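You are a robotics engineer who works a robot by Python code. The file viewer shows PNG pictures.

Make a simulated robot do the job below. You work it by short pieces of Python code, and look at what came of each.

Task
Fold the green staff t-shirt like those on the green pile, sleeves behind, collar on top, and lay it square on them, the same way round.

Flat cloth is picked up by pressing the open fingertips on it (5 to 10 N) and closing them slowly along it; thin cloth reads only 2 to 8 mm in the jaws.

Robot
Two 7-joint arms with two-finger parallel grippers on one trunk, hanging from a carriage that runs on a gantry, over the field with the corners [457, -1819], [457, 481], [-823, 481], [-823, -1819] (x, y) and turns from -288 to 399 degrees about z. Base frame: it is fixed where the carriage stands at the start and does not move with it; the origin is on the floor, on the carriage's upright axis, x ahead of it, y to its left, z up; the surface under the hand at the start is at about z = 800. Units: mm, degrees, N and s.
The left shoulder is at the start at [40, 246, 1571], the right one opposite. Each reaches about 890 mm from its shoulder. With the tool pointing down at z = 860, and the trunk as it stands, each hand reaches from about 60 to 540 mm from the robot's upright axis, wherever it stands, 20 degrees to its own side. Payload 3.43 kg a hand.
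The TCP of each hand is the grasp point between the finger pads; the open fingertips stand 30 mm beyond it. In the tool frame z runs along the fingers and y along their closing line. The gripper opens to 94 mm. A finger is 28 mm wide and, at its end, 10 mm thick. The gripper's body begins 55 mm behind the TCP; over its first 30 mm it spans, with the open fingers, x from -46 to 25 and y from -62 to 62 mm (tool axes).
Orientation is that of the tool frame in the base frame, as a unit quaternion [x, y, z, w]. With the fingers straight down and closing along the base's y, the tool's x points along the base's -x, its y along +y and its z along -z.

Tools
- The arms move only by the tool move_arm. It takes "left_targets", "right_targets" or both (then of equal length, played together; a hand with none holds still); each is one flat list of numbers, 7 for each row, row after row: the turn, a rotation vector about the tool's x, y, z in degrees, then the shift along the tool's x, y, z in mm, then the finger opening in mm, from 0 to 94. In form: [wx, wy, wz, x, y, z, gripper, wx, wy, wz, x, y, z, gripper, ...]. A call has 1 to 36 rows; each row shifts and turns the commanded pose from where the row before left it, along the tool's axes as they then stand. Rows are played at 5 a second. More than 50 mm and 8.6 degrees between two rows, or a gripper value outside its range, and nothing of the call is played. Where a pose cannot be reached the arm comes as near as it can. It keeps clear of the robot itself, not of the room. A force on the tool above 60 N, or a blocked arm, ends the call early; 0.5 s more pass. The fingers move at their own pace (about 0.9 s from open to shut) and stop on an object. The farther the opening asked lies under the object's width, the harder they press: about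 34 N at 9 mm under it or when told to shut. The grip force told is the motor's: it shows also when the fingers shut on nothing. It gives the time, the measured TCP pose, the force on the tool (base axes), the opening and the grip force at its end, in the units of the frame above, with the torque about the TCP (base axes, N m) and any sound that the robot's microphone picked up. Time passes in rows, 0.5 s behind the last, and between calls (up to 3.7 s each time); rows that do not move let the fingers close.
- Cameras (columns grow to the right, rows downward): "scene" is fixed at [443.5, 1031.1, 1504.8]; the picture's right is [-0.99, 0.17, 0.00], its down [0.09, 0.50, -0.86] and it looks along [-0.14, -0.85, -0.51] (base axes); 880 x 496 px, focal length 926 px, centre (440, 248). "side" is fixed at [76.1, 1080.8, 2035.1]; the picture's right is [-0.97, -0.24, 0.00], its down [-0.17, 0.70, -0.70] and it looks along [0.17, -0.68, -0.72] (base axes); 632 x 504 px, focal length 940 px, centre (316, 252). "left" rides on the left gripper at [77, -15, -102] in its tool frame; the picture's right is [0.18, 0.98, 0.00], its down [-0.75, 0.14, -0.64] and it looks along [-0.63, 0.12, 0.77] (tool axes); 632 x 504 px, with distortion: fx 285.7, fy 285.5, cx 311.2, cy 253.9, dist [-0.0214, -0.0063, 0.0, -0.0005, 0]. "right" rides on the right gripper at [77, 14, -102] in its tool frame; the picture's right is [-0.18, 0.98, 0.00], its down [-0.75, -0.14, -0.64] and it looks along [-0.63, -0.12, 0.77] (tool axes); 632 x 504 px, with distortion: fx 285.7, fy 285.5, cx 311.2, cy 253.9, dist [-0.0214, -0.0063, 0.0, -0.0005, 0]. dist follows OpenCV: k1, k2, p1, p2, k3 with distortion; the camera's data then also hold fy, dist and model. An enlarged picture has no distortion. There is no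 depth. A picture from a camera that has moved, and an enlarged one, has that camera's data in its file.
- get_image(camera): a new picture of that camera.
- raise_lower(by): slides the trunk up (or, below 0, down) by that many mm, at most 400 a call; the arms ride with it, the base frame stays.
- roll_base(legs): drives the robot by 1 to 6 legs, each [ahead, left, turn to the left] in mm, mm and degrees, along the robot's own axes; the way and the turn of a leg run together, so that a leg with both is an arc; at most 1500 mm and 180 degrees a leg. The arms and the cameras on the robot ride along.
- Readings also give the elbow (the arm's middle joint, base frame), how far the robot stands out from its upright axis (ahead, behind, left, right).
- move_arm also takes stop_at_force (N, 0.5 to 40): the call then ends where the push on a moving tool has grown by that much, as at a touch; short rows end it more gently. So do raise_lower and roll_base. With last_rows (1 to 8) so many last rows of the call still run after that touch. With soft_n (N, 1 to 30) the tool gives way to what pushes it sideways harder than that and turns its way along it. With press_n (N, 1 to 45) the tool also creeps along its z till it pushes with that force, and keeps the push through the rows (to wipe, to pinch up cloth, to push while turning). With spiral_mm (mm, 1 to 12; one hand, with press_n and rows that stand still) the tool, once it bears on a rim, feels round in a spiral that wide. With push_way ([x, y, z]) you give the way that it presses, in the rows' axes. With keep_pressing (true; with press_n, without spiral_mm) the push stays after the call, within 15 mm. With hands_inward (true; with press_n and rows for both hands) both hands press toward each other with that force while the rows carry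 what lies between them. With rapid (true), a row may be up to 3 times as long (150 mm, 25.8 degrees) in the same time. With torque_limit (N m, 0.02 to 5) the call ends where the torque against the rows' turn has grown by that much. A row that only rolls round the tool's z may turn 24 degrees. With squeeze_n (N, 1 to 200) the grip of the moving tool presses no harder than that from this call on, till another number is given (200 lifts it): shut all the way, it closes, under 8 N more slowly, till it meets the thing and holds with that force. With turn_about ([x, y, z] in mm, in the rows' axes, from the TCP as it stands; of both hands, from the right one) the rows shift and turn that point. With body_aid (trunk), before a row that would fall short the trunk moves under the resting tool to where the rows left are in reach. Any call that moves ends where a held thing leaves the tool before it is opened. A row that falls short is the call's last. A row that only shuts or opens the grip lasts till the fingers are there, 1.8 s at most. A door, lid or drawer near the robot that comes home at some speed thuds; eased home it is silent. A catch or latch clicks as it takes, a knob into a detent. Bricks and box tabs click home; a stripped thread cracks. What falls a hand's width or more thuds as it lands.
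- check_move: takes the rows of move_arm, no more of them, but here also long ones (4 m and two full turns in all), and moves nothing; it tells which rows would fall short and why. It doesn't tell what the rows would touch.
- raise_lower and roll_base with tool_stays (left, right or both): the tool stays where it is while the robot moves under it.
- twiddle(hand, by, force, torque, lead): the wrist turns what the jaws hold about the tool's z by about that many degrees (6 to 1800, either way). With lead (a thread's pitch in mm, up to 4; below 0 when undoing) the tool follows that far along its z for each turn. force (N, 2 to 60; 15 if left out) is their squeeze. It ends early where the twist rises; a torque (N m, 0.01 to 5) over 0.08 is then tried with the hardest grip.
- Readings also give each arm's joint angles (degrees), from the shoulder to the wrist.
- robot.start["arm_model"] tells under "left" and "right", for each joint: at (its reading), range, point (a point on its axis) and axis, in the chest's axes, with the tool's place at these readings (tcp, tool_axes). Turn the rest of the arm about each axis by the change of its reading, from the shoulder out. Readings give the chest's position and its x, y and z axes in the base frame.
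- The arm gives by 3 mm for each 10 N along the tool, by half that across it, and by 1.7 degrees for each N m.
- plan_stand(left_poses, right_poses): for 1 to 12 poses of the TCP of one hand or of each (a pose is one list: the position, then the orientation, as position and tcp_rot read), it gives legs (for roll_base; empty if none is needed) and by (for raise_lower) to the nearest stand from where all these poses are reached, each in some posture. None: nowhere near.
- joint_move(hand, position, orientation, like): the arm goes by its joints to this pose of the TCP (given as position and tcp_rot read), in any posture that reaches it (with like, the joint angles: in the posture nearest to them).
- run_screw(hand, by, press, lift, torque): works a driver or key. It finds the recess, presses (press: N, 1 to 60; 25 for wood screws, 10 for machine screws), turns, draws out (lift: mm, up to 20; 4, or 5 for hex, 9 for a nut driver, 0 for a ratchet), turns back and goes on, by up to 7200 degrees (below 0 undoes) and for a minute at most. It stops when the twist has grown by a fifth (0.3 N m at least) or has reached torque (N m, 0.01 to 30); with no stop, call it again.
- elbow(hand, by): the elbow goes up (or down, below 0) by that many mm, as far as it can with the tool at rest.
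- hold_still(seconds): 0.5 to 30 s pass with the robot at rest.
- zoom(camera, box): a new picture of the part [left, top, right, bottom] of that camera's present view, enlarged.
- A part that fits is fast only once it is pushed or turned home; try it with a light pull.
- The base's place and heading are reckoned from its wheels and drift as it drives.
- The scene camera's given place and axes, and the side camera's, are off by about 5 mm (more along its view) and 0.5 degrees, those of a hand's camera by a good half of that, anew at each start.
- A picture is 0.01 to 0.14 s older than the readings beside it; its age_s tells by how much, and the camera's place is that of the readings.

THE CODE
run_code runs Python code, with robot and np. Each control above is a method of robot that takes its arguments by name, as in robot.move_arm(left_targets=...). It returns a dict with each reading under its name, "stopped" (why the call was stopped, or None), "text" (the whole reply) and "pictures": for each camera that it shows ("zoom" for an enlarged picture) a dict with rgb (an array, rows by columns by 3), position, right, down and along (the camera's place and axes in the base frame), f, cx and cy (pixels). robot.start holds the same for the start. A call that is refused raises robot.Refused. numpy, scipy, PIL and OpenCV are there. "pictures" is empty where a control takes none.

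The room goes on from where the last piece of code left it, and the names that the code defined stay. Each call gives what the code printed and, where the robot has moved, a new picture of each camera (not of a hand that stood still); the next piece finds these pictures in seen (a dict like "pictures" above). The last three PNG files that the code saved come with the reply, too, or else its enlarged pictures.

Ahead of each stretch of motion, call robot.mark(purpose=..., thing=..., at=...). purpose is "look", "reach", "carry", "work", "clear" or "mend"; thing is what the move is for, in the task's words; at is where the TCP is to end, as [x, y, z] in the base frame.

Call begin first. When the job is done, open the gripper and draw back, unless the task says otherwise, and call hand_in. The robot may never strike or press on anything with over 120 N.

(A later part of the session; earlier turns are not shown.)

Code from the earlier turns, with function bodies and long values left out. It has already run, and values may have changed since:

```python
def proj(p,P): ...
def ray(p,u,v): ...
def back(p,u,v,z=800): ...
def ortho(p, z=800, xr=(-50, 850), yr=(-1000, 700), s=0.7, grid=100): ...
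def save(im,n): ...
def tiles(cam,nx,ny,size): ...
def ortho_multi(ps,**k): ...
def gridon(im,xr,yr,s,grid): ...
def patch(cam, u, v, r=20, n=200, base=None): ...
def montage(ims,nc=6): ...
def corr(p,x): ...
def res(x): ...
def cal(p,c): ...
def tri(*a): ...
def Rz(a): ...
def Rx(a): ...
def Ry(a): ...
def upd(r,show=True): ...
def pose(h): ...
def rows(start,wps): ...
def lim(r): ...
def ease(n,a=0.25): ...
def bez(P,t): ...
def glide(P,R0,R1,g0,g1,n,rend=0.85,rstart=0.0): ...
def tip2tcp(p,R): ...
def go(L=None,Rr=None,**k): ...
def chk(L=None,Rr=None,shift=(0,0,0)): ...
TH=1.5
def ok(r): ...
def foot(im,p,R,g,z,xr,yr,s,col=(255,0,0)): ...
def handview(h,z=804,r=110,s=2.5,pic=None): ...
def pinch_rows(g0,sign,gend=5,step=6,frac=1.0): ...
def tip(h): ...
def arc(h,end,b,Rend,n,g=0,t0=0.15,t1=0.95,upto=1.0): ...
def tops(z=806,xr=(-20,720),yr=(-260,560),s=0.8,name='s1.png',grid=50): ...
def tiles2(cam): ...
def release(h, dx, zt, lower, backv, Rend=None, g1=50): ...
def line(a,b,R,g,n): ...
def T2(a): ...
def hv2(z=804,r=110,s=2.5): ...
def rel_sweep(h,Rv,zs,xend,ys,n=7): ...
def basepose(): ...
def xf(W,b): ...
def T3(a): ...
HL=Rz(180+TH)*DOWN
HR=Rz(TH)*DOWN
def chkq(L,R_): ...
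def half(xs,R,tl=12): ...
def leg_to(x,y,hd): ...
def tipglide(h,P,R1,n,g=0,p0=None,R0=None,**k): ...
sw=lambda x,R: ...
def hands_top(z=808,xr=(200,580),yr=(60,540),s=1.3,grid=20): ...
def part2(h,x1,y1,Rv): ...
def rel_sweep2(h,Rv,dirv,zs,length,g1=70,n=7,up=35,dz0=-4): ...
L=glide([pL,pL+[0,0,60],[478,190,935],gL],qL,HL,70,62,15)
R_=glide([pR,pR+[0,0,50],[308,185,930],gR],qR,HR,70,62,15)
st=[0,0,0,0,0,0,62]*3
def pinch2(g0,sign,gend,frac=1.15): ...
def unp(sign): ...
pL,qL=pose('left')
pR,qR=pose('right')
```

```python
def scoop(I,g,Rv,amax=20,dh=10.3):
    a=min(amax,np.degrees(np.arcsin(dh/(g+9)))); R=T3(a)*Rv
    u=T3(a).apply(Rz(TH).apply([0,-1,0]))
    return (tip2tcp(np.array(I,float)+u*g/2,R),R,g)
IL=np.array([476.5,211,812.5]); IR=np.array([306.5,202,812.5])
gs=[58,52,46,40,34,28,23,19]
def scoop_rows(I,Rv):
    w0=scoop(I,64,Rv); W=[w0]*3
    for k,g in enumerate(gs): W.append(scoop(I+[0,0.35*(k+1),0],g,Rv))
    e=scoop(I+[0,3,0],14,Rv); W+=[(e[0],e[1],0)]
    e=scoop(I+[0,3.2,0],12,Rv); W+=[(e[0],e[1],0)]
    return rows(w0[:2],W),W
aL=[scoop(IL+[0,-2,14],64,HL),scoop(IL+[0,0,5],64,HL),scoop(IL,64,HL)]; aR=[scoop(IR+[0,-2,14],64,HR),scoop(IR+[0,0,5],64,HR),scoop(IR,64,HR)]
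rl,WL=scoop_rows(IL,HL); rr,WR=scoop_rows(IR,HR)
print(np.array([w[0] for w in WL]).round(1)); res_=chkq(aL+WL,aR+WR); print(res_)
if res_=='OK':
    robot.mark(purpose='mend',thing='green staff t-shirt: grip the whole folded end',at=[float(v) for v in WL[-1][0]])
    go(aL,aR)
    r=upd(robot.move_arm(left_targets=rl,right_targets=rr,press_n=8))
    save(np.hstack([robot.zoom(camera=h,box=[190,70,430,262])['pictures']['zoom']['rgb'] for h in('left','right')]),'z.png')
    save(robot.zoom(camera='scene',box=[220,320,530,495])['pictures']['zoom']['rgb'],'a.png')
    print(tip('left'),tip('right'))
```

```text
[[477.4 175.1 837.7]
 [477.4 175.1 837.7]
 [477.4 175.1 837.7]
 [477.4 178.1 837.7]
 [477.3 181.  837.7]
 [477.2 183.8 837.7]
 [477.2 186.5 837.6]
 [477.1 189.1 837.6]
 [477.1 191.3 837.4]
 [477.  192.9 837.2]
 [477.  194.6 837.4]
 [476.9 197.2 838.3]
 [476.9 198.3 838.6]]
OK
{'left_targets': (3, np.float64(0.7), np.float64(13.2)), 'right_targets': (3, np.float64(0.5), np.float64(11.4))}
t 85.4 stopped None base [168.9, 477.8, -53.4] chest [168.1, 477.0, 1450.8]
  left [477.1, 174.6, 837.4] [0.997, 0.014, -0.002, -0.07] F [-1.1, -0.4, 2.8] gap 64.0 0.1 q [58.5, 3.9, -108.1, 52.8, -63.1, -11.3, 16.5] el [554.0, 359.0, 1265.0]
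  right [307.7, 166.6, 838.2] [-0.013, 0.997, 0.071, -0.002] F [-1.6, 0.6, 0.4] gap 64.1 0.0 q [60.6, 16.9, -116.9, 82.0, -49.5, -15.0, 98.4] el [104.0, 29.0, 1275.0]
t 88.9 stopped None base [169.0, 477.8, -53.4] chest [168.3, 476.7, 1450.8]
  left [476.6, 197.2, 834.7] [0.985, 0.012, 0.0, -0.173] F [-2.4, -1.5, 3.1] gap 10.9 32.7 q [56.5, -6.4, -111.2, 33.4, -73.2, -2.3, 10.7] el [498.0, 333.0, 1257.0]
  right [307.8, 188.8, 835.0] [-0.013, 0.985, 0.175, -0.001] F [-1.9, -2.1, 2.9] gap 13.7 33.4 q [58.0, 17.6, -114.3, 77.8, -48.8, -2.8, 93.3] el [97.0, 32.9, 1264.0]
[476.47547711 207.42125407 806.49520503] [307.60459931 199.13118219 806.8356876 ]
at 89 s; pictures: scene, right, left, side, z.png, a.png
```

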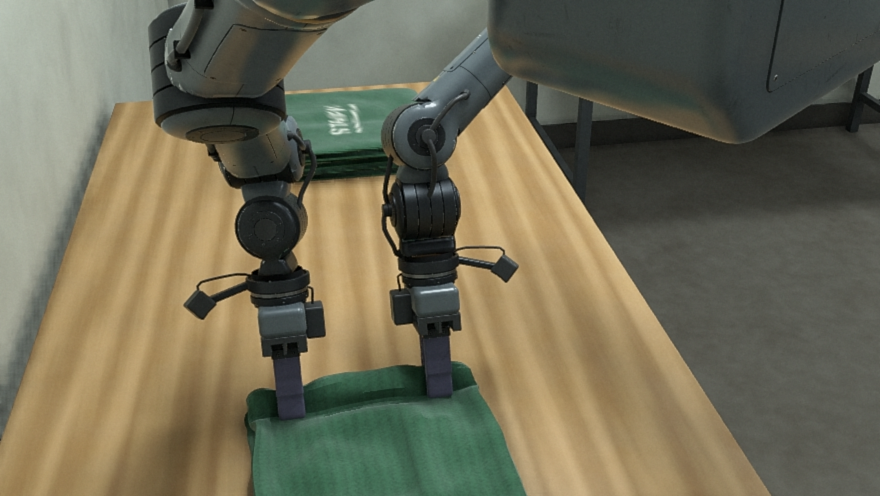

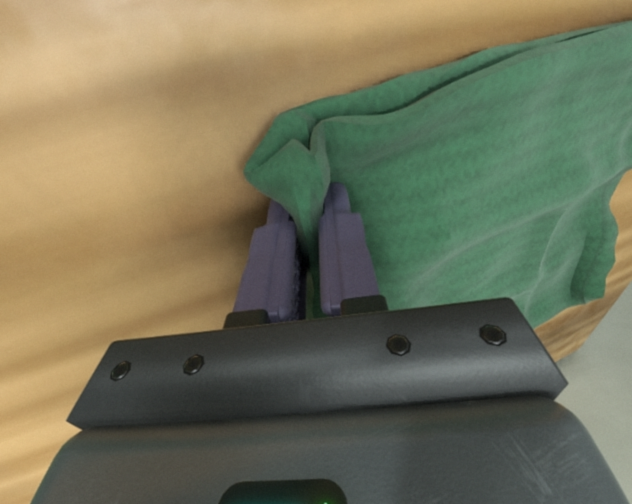

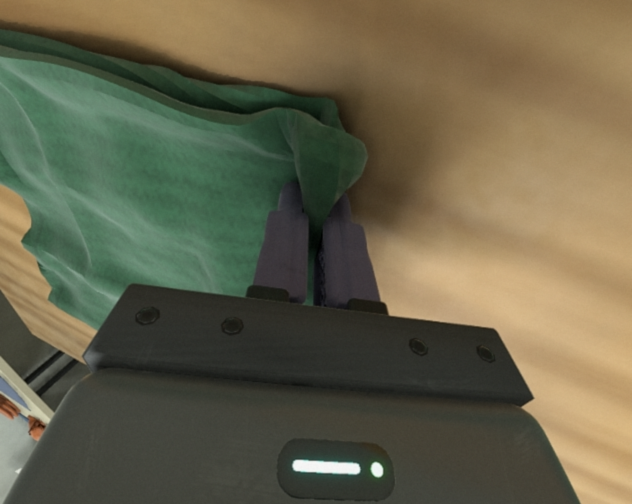

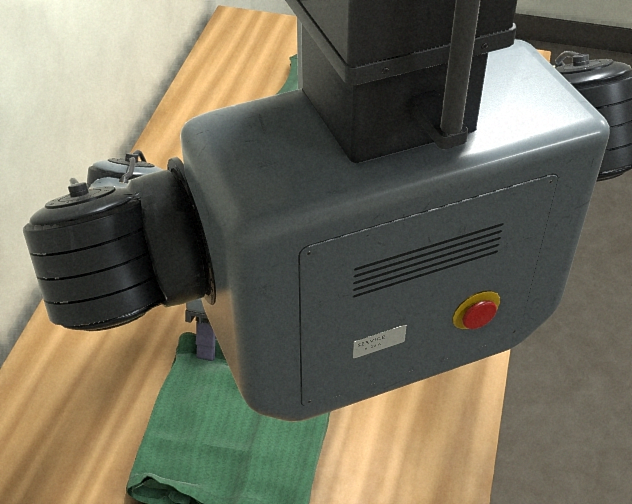

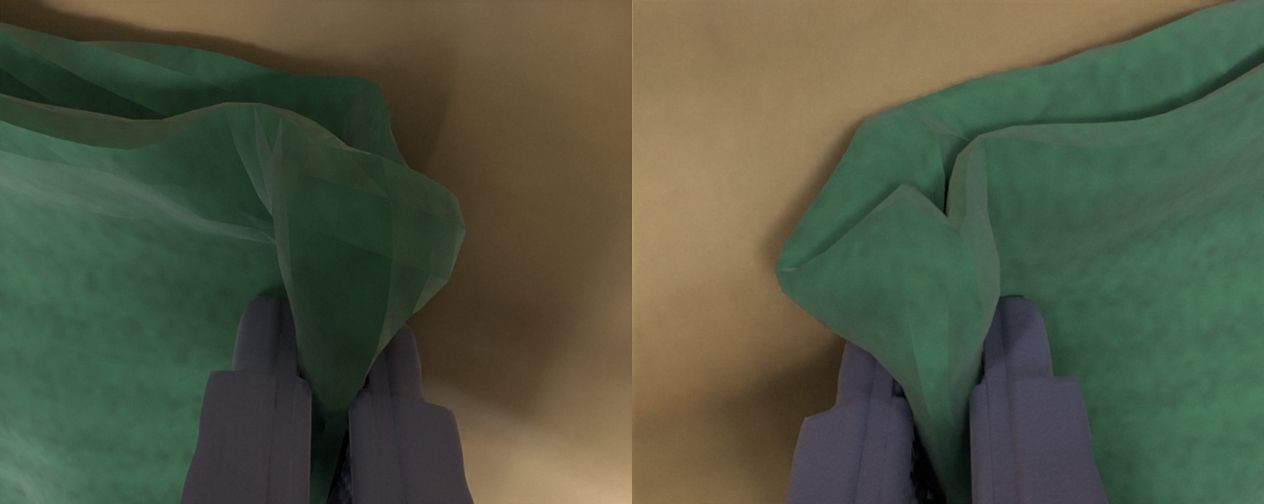

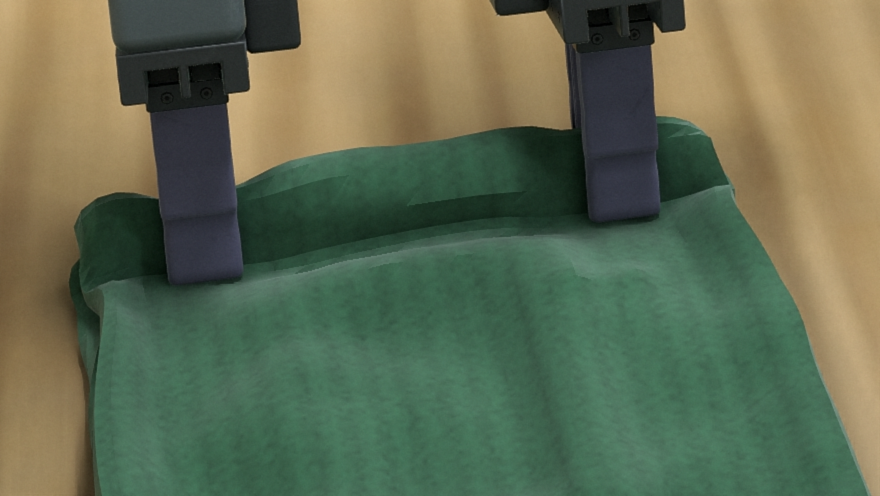

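```python
tL,tR=tip('left'),tip('right'); mid0=(tL+tR)/2; half0=(tL-tR)/2; half0[2]=0
def pair(mid,yaw,tilt,g=0,spread=0):
    # yaw: turn from the grasp's heading; tilt > 0: fingers lean toward the collar as at the grasp
    Q=Rz(yaw); hv=Q.apply(half0)*(1+spread/np.linalg.norm(half0)); mid=np.array(mid,float)
    a=Q*T3(tilt)*HL; b=Q*T3(tilt)*HR
    return (tip2tcp(mid+hv,a),a,g),(tip2tcp(mid-hv,b),b,g)
def pairs(lst): 
    z=[pair(*a) for a in lst]; return [a for a,b in z],[b for a,b in z]
YAW=88.7
lift=[((mid0[0],210,860),0,18),((mid0[0],225,960),0,8),((mid0[0],230,1080),0,-10)]
lay=[((575,-525,1185),YAW,-20),((440,-525,1052),YAW,-25),((340,-525,952),YAW,-30),((255,-525,876),YAW,-35),((230,-525,880),YAW,0,70),((160,-525,876),YAW,0,70),((150,-525,950),YAW,0,70)]
a,b=pairs(lift); c,d=pairs(lay)
for B in[(0,-525,0,1556),(-40,-525,0,1556),(40,-525,0,1556),(0,-525,10,1556)]:
    print(B,chkq(a+xf(c,B),b+xf(d,B)))
```

```text
(0, -525, 0, 1556) OK
(-40, -525, 0, 1556) OK
(40, -525, 0, 1556) right: row 7 (row 7: joint 3 at its end ; short by 4.0 mm and 0.0 degrees
(0, -525, 10, 1556) OK
at 89 s; pictures: scene, side
```

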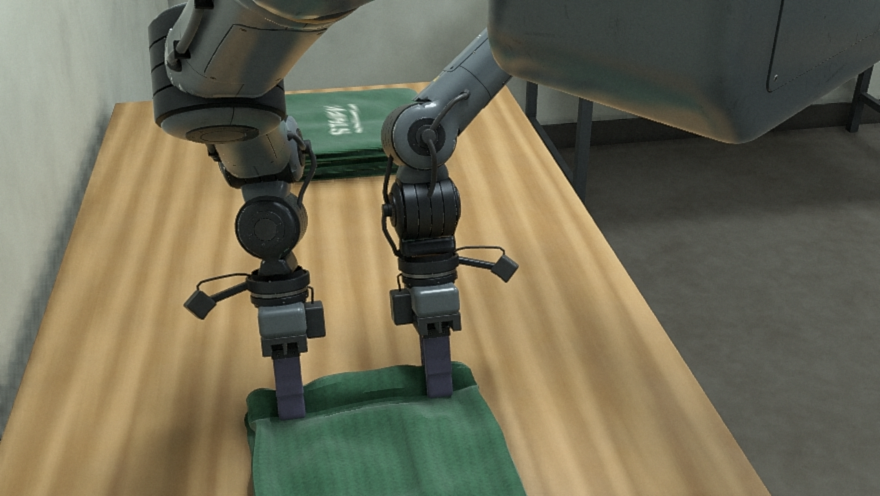

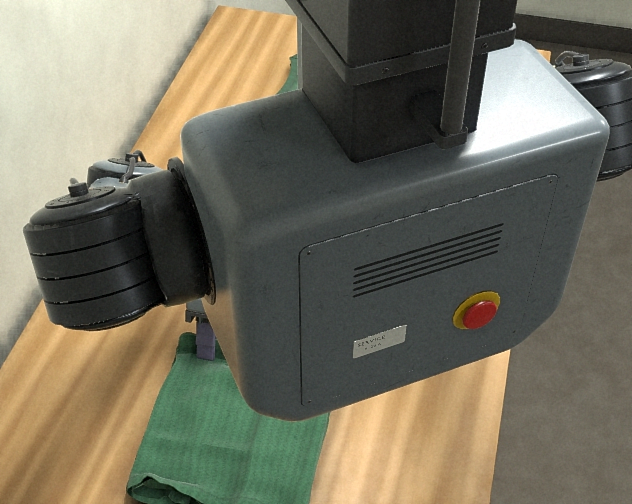

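```python
def path(P,yaws,tilts,n,g=0):
    ts=np.linspace(0,1,300); pts=np.array([bez(P,t) for t in ts]); s=np.r_[0,np.cumsum(np.linalg.norm(np.diff(pts,axis=0),axis=1))]; s/=s[-1]
    return pairs([(bez(P,np.interp(e,s,ts)),np.interp(e,[0,1],yaws),np.interp(e,[0,1],tilts),g) for e in ease(n)])
L,R_=path([mid0,[mid0[0],215,900],[mid0[0],230,1080]],(0,0),(20,-6),14)
res_=chkq(L,R_); print(res_)
if res_=='OK':
    robot.mark(purpose='carry',thing='green staff t-shirt',at=[476,235,1215])
    r=go(L,R_)
    if not r['stopped']: upd(robot.raise_lower(by=105))
    print(tip('left'),tip('right'))
```

```text
OK
{'left_targets': (14, np.float64(2.3), np.float64(24.4)), 'right_targets': (14, np.float64(2.3), np.float64(24.4))}
t 92.3 stopped None base [168.9, 477.8, -53.4] chest [167.9, 477.1, 1450.1]
  left [476.4, 238.4, 1108.3] [0.999, 0.014, -0.002, 0.051] F [-1.6, 0.0, -3.9] gap 10.3 30.6 q [93.4, 30.8, -109.2, 122.0, -70.0, -11.2, 54.3] el [691.0, 433.0, 1458.0]
  right [307.4, 230.7, 1107.5] [-0.012, 0.999, -0.05, -0.004] F [-2.5, -0.6, -1.8] gap 12.7 30.7 q [100.3, 4.6, -114.9, 127.1, -70.0, -7.8, 154.7] el [195.0, 28.0, 1498.0]
t 94.6 stopped None base [168.9, 477.8, -53.4] chest [168.0, 477.1, 1554.9]
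  left [476.7, 238.4, 1212.7] [0.999, 0.013, -0.001, 0.05] F [-2.3, -1.7, -2.0] gap 10.3 31.5 q [93.3, 30.8, -109.1, 121.9, -70.0, -11.2, 54.2] el [691.0, 433.0, 1562.0]
  right [307.5, 231.0, 1211.7] [-0.012, 0.999, -0.052, 0.0] F [-1.2, -0.3, -0.9] gap 12.6 30.5 q [100.3, 4.4, -115.0, 127.3, -70.1, -8.4, 155.1] el [196.0, 29.0, 1602.0]
[ 476.67907404  235.40423016 1182.84995938] [ 307.53740824  227.88576399 1181.86210238]
at 95 s; pictures: scene, right, left, side
```

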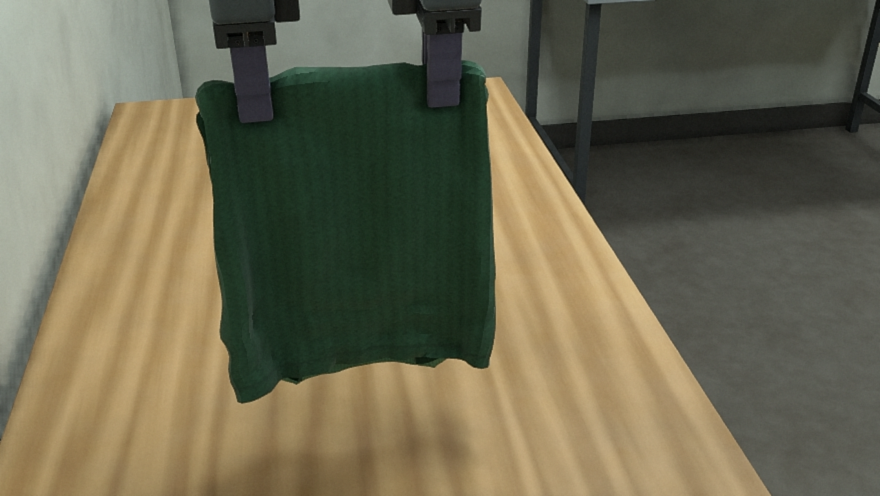

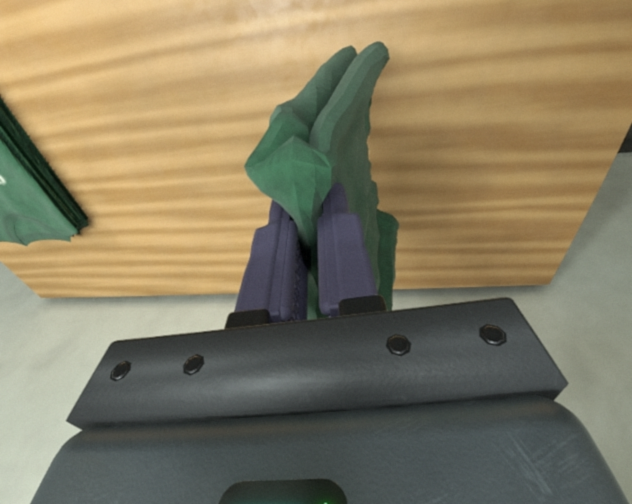

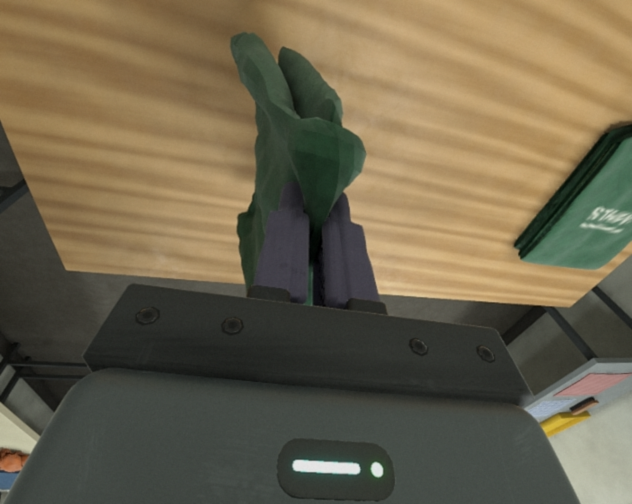

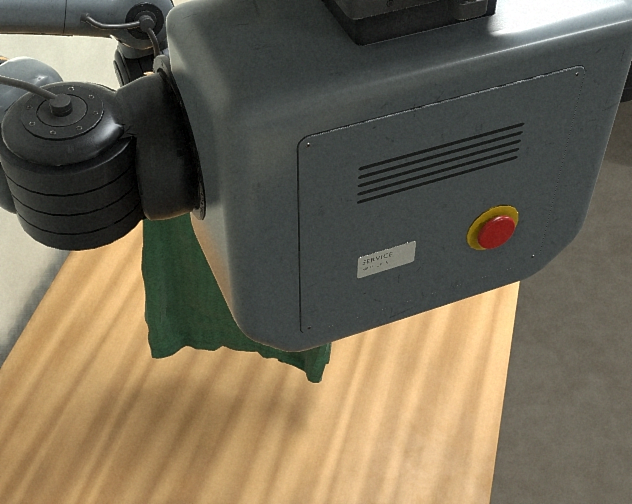

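```python
za=robot.zoom(camera='scene',box=[200,270,520,450])['pictures']['zoom']; zb=robot.zoom(camera='side',box=[130,270,340,438])['pictures']['zoom']
save(za['rgb'],'a.png'); save(zb['rgb'],'b.png')
sc=cal(seen['scene'],'scene'); sd=cal(seen['side'],'side')
print(tri((sc,243,402),(sd,156,358)),tri((sc,487,368),(sd,316,382)))
```

```text
(array([516.7, 304.7, 910. ]), [array([1.3, 1. ]), array([-0.7, -0.8])]) (array([271.8, 291.5, 910.6]), [array([-1. , -0.9]), array([0.5, 0.8])])
at 95 s; pictures: a.png, b.png
```

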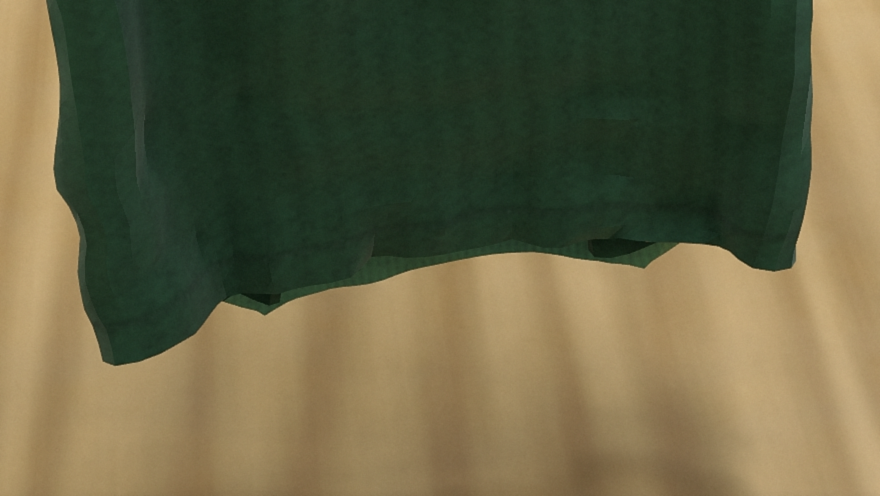

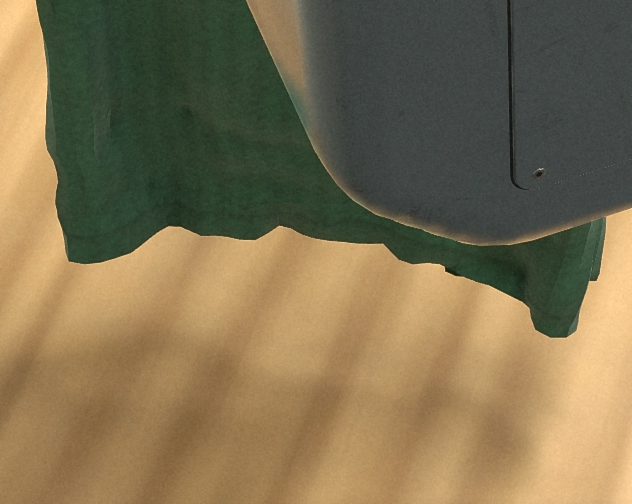

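```python
robot.mark(purpose='carry',thing='green staff t-shirt',at=[362,-427,1213])
lg=leg_to(-10,-525,0); print(lg)
r=upd(robot.roll_base(legs=[lg])); print(tip('left'),tip('right'))
```

```text
[301.5490586770516, -1012.5058971813261, 53.4]
t 100.7 stopped None base [-11.2, -522.0, 0.4] chest [-12.9, -522.0, 1554.9]
  left [362.0, -413.4, 1213.3] [0.885, 0.464, 0.021, 0.046] F [-0.2, -1.4, -1.3] gap 9.8 29.1 q [93.3, 30.8, -109.1, 122.0, -70.0, -11.2, 54.1] el [331.0, -125.0, 1563.0]
  right [268.5, -554.6, 1211.8] [-0.462, 0.885, -0.047, 0.025] F [-1.5, -2.2, -1.8] gap 12.2 28.6 q [100.3, 4.4, -115.0, 127.4, -70.1, -8.5, 155.3] el [366.0, -764.0, 1603.0]
[ 364.39316017 -415.25595928 1183.45325479] [ 271.13164793 -556.40359639 1181.97012455]
at 101 s; pictures: scene, right, left, side
```

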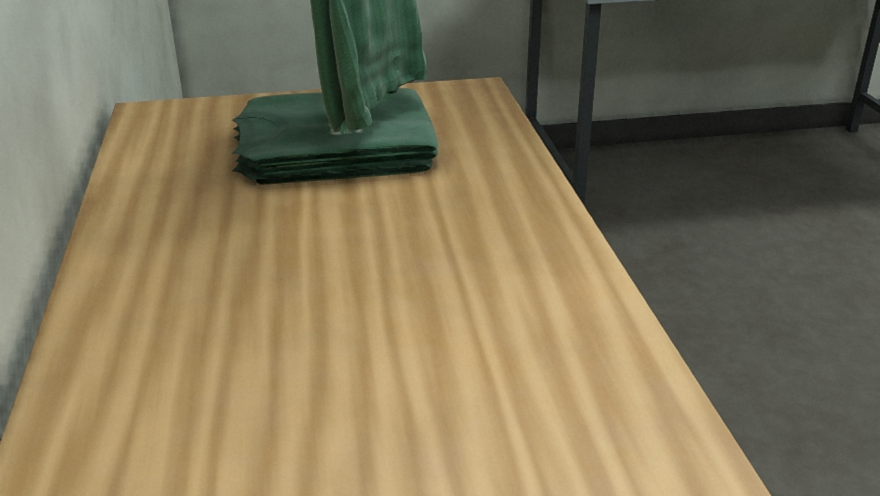

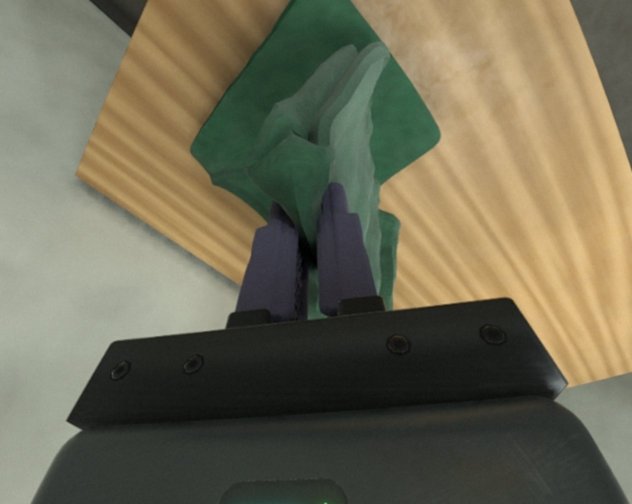

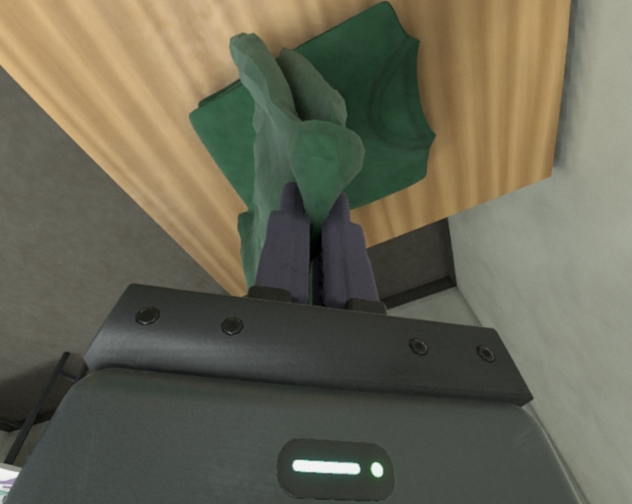

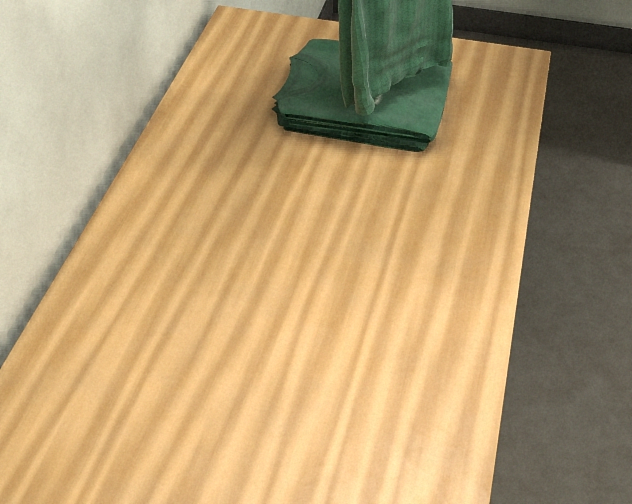

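```python
k=dict(z=848,xr=(150,600),yr=(-720,-330),s=1.5,grid=50)
ims=[]
for h,box in(('left',[160,0,470,248]),('right',[170,0,480,248])):
    z=robot.zoom(camera=h,box=box)['pictures']['zoom']; ims.append(ortho(cal(z,h),**k))
save(np.hstack(ims),'h.png')
zs=robot.zoom(camera='side',box=[262,20,462,180])['pictures']['zoom']; zn=robot.zoom(camera='scene',box=[225,70,445,194])['pictures']['zoom']
save(np.hstack([ortho(cal(zs,'side'),**k),ortho(cal(zn,'scene'),**k)]),'p.png')
cl=cal(seen['left'],'left'); cr=cal(seen['right'],'right')
print('table corner',back(cl,552,176,800).round(1),back(cr,77,174,800).round(1),'map (795.3,-814.3)')
```

```text
table corner [ 797.7 -819.5  800. ] [ 783.1 -817.   800. ] map (795.3,-814.3)
at 103 s; pictures: h.png, p.png
```

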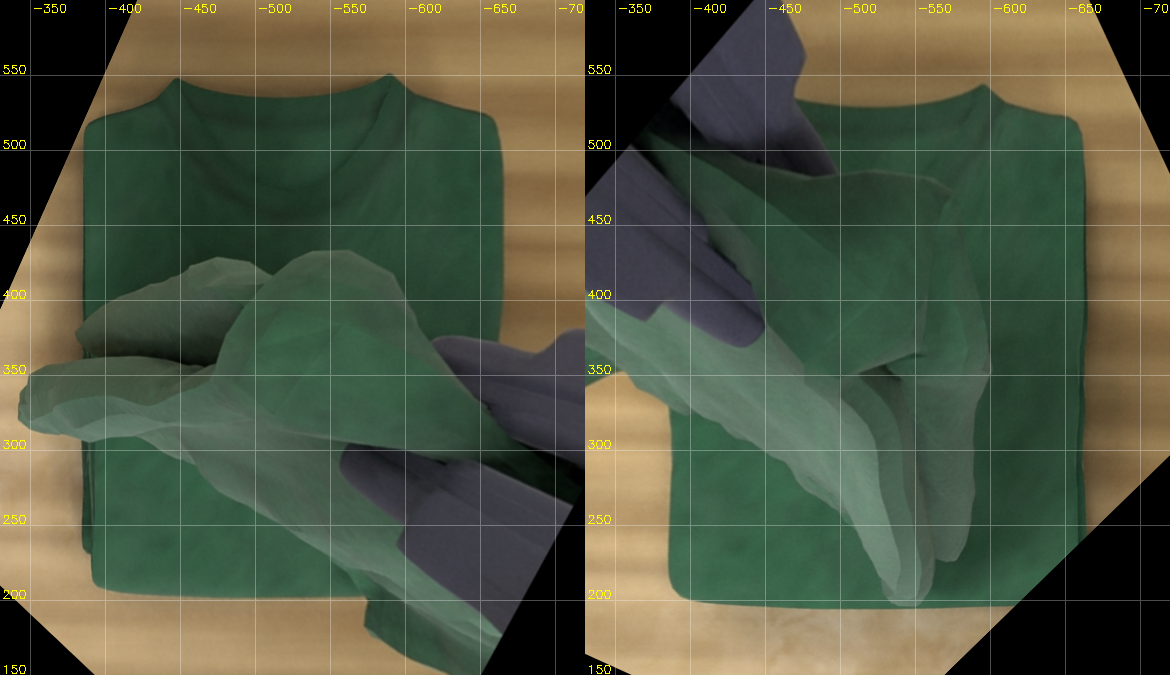

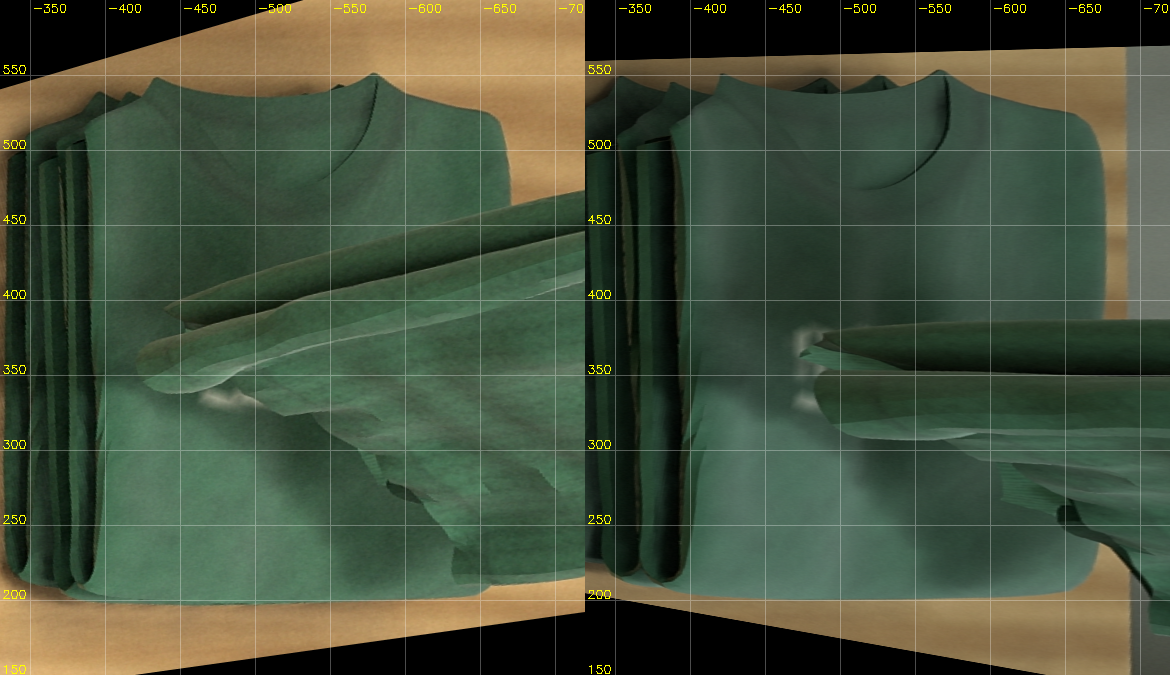

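```python
def cur_pair():
    a,b=tip('left'),tip('right'); d=a-b
    return (a+b)/2,np.degrees(np.arctan2(d[1],d[0])-np.arctan2(half0[1],half0[0]))
m,yw=cur_pair(); print(m,yw)
def path2(P,yaws,tilts,n,yend=1.0,g=0):
    ts=np.linspace(0,1,300); pts=np.array([bez(P,t) for t in ts]); s=np.r_[0,np.cumsum(np.linalg.norm(np.diff(pts,axis=0),axis=1))]; s/=s[-1]
    return pairs([(bez(P,np.interp(e,s,ts)),np.interp(e,[0,yend],yaws),np.interp(e,[0,1],tilts),g) for e in ease(n,0.35)])
L,R_=path2([m,[560,-525,1190],[640,-525,1200],[622,-525,1106]],(yw,YAW),(-6,-20),17,yend=0.75)
print(np.array([(a[0]+b[0])/2 for a,b in zip(L,R_)]).round(0)[-9:])
from scipy.interpolate import PchipInterpolator
KP=np.array([(622,1106),(545,1102),(472,1092),(417,1052),(368,1002),(325,952),(290,905),(272,885),(258,876)],float)
def laypath(KP,n,t0,t1,y=-525):
    s=np.r_[0,np.cumsum(np.linalg.norm(np.diff(KP,axis=0),axis=1))]; s/=s[-1]; f=PchipInterpolator(s,KP)
    return pairs([((f(e)[0],y,f(e)[1]),YAW,t0+(t1-t0)*e,0) for e in ease(n,0.25)])
L2,R2=laypath(KP[::1],14,-20,-38)
res_=chkq(L+L2,R_+R2); print(res_)
if res_=='OK':
    robot.mark(purpose='carry',thing='green staff t-shirt: onto the green pile',at=[float(v) for v in L2[-1][0]])
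    go(L,R_); print(tip('left'),tip('right'))
    save(robot.zoom(camera='scene',box=[80,0,440,203])['pictures']['zoom']['rgb'],'a.png')
    save(robot.zoom(camera='side',box=[200,0,460,207])['pictures']['zoom']['rgb'],'b.png')
```

```text
[ 317.76240405 -485.82977783 1182.71168967] 53.735310025854375
[[ 504. -513. 1216.]
 [ 532. -516. 1215.]
 [ 560. -520. 1211.]
 [ 586. -523. 1203.]
 [ 606. -524. 1188.]
 [ 614. -525. 1169.]
 [ 614. -525. 1152.]
 [ 613. -525. 1141.]
 [ 612. -525. 1134.]]
OK
{'left_targets': (17, np.float64(3.8), np.float64(25.3)), 'right_targets': (17, np.float64(3.8), np.float64(33.4))}
t 106.9 stopped None base [-11.1, -522.2, 0.4] chest [-12.9, -522.3, 1554.8]
  left [609.1, -441.4, 1134.0] [0.696, 0.696, 0.126, 0.122] F [1.2, -1.6, 2.4] gap 9.6 28.0 q [82.6, 11.5, -110.9, 66.2, -55.4, -14.8, 54.9] el [359.0, -235.0, 1499.9]
  right [614.4, -610.1, 1133.8] [0.7, -0.694, 0.12, -0.123] F [-0.2, -1.0, 1.1] gap 11.5 26.8 q [88.2, 10.4, -122.3, 67.9, -49.1, -7.2, 61.1] el [366.0, -801.0, 1528.0]
[ 619.46070717 -441.23289182 1105.84635331] [ 624.54989537 -609.93099689 1105.56967832]
at 108 s; pictures: scene, right, left, side, a.png, b.png
```

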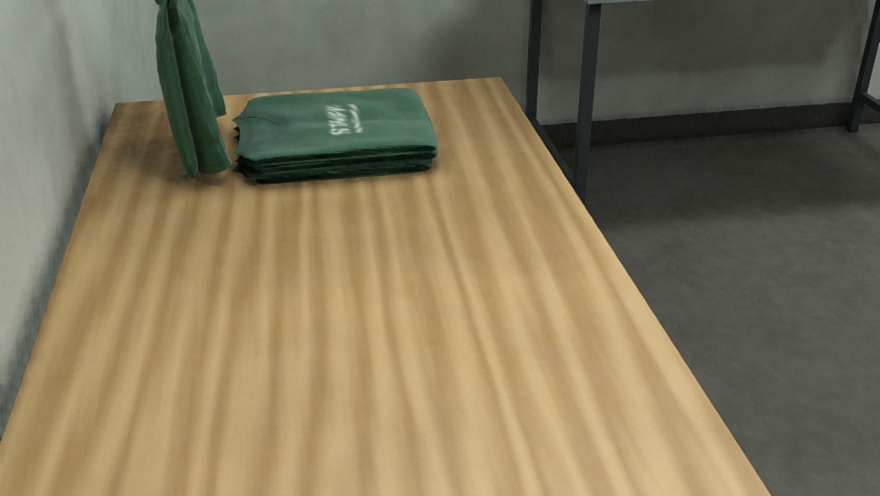

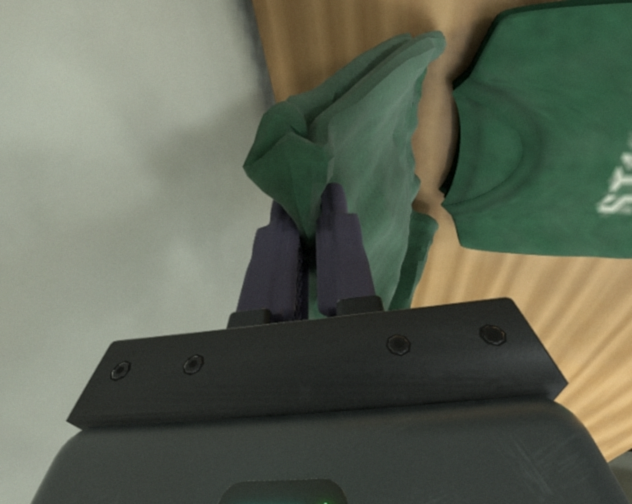

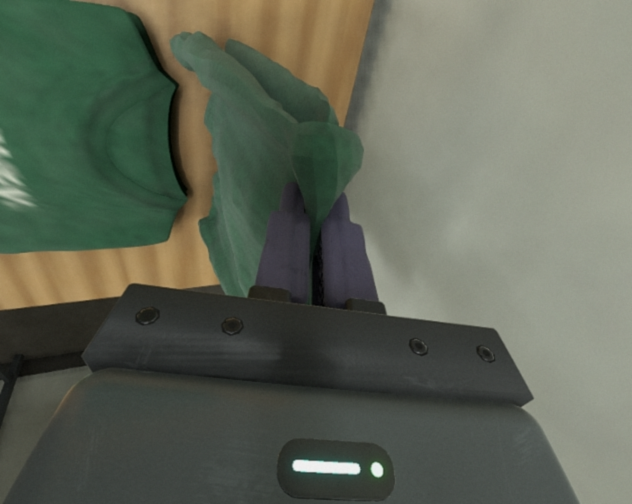

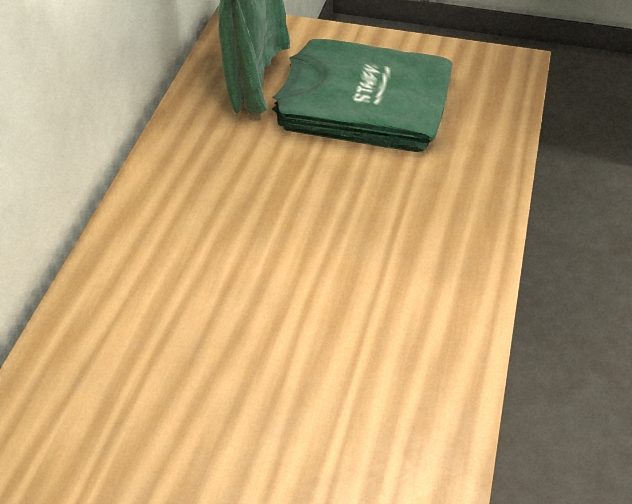

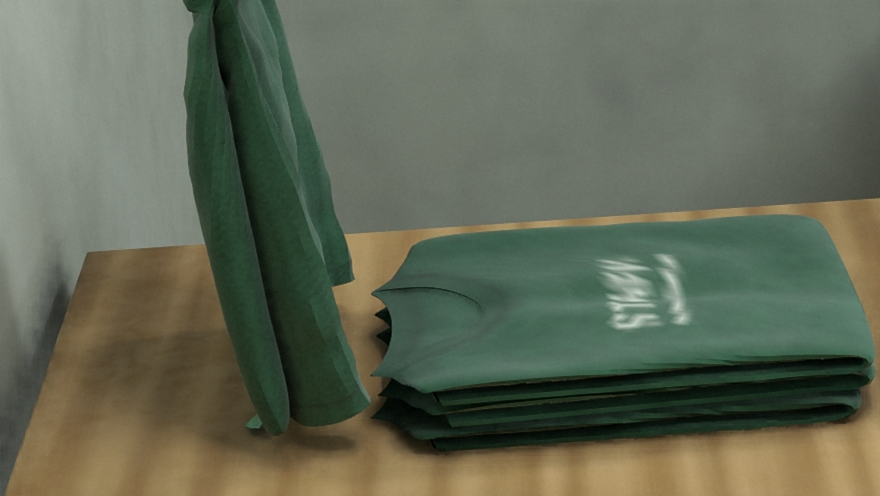

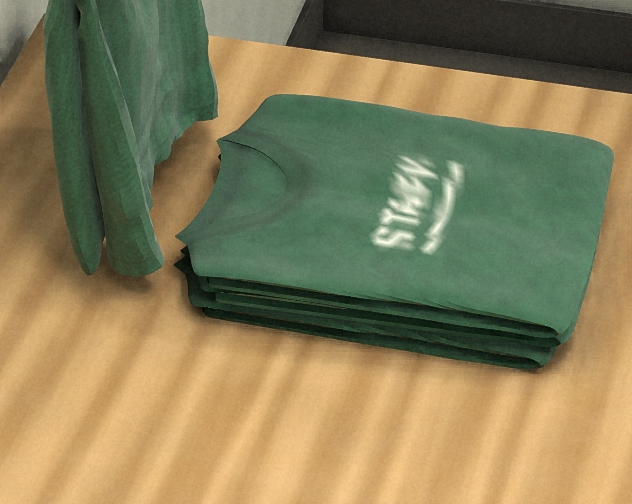

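```python
r=go(L2[:9],R2[:9]); print(tip('left'),tip('right'))
save(robot.zoom(camera='scene',box=[170,20,450,178+20])['pictures']['zoom']['rgb'],'a.png')
save(robot.zoom(camera='side',box=[240,0,470,183])['pictures']['zoom']['rgb'],'b.png')
```

```text
{'left_targets': (9, np.float64(1.6), np.float64(41.7)), 'right_targets': (9, np.float64(1.6), np.float64(41.7))}
t 110.5 stopped None base [-11.1, -522.2, 0.4] chest [-12.5, -522.3, 1555.9]
  left [338.1, -441.2, 1014.1] [0.677, 0.681, 0.195, 0.197] F [-0.1, -2.5, 0.0] gap 9.5 27.7 q [67.6, 15.6, -128.7, 104.9, -44.6, -63.6, 81.0] el [325.0, -206.0, 1411.0]
  right [342.0, -608.5, 1013.1] [-0.678, 0.68, -0.199, 0.196] F [-2.2, -1.5, -1.2] gap 11.0 25.6 q [68.7, 15.6, -130.5, 105.0, -44.2, -63.2, 82.4] el [332.0, -834.0, 1416.0]
[ 354.08752257 -441.2344771   988.71500575] [ 358.09049486 -608.64590526  987.78054726]
at 111 s; pictures: scene, right, left, side, a.png, b.png
```

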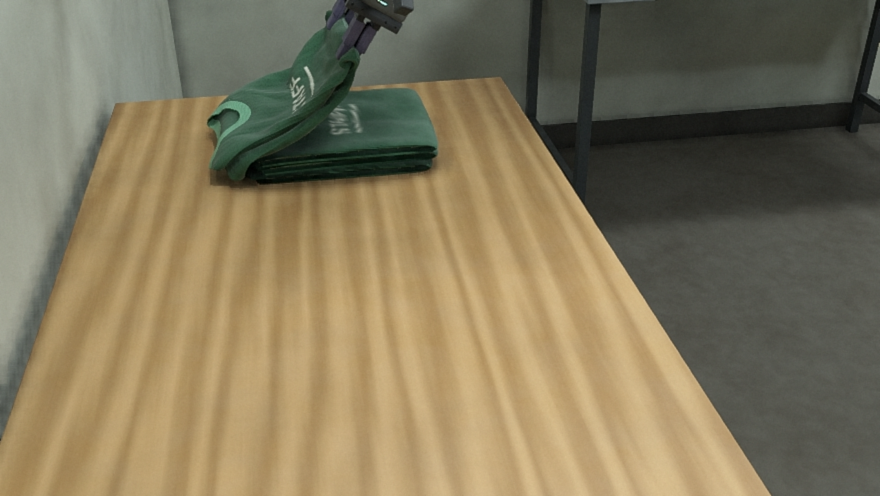

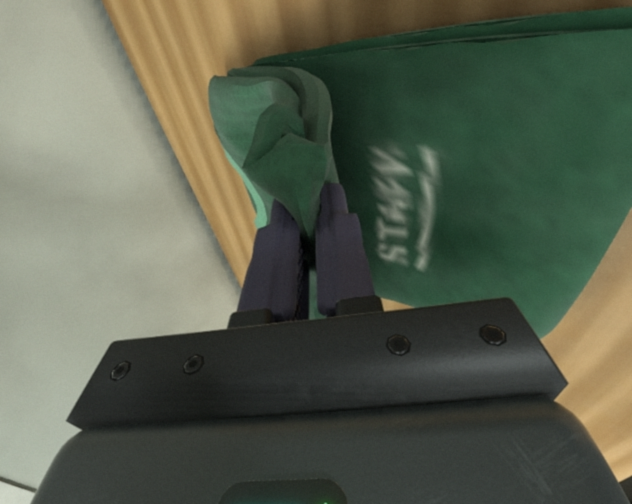

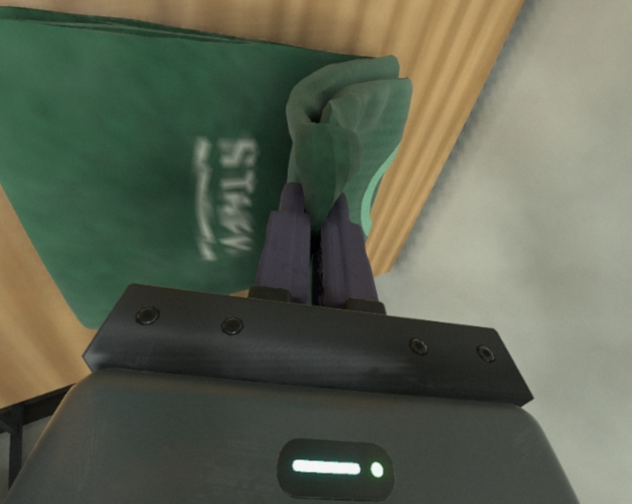

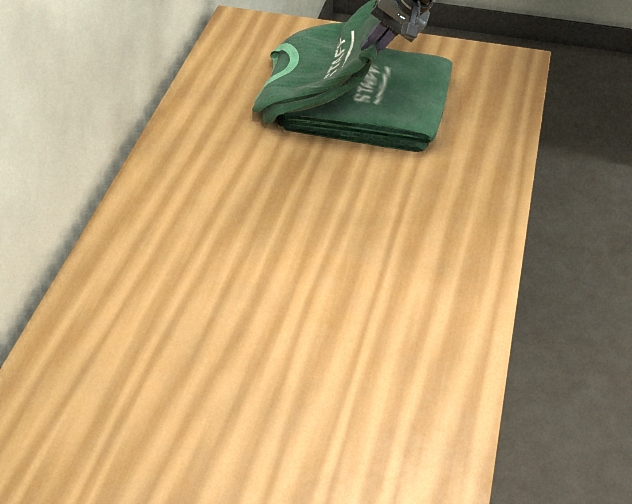

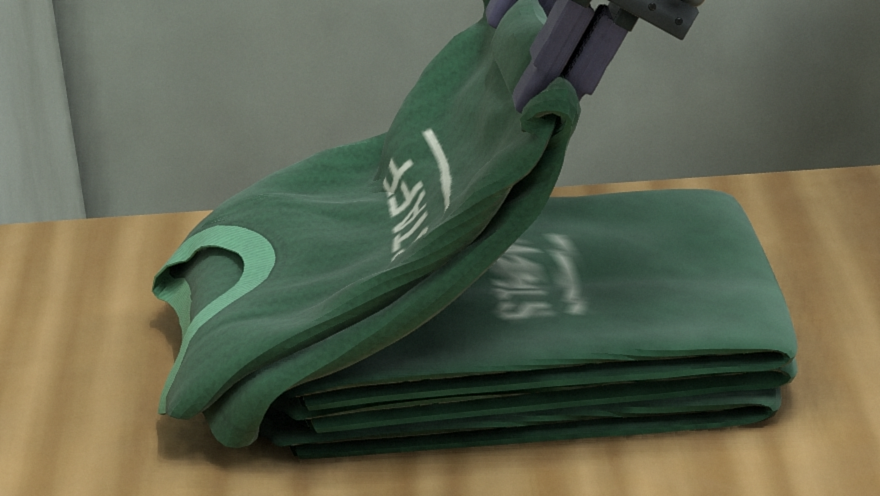

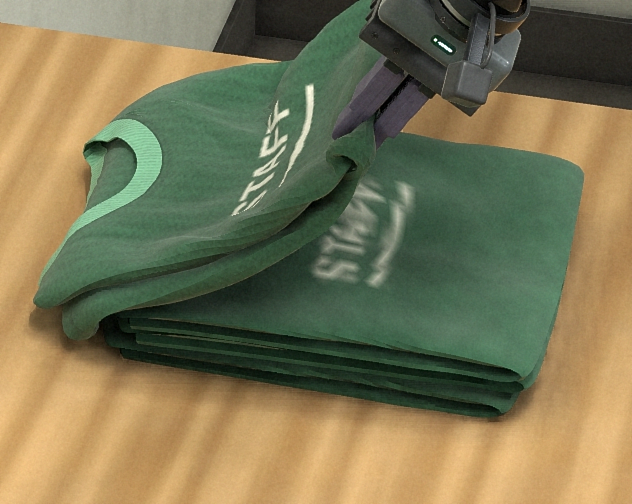

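```python
r=go(L2[9:],R2[9:]); print(tip('left'),tip('right'))
def look_pile(z=868):
    a=robot.zoom(camera='scene',box=[190,40,490,209])['pictures']['zoom']; b=robot.zoom(camera='side',box=[250,0,480,183])['pictures']['zoom']
    save(a['rgb'],'a.png'); save(b['rgb'],'b.png')
    k=dict(z=z,xr=(130,600),yr=(-720,-330),s=1.5,grid=50)
    save(np.hstack([ortho(cal(b,'side'),**k),ortho(cal(a,'scene'),**k)]),'p.png')
    return cal(a,'scene'),cal(b,'side')
A,B=look_pile()
```

```text
{'left_targets': (5, np.float64(1.6), np.float64(42.2)), 'right_targets': (5, np.float64(1.6), np.float64(41.1))}
t 113.5 stopped None base [-11.2, -522.2, 0.4] chest [-12.7, -522.3, 1555.2]
  left [235.9, -440.6, 900.4] [0.666, 0.671, 0.231, 0.229] F [2.7, -0.4, 2.9] gap 9.5 27.4 q [51.1, 5.4, -146.7, 89.7, -11.2, -75.6, 67.3] el [273.0, -259.0, 1322.0]
  right [241.4, -609.6, 899.6] [0.671, -0.666, 0.229, -0.232] F [-0.7, -1.7, 1.0] gap 11.0 25.1 q [50.1, 9.2, -147.0, 90.3, 4.4, -75.0, 51.7] el [271.0, -804.0, 1319.0]
[ 254.35770154 -440.45072014  876.75066662] [ 259.88911367 -609.41053175  875.97550472]
at 114 s; pictures: scene, right, left, side, a.png, b.png, p.png
```

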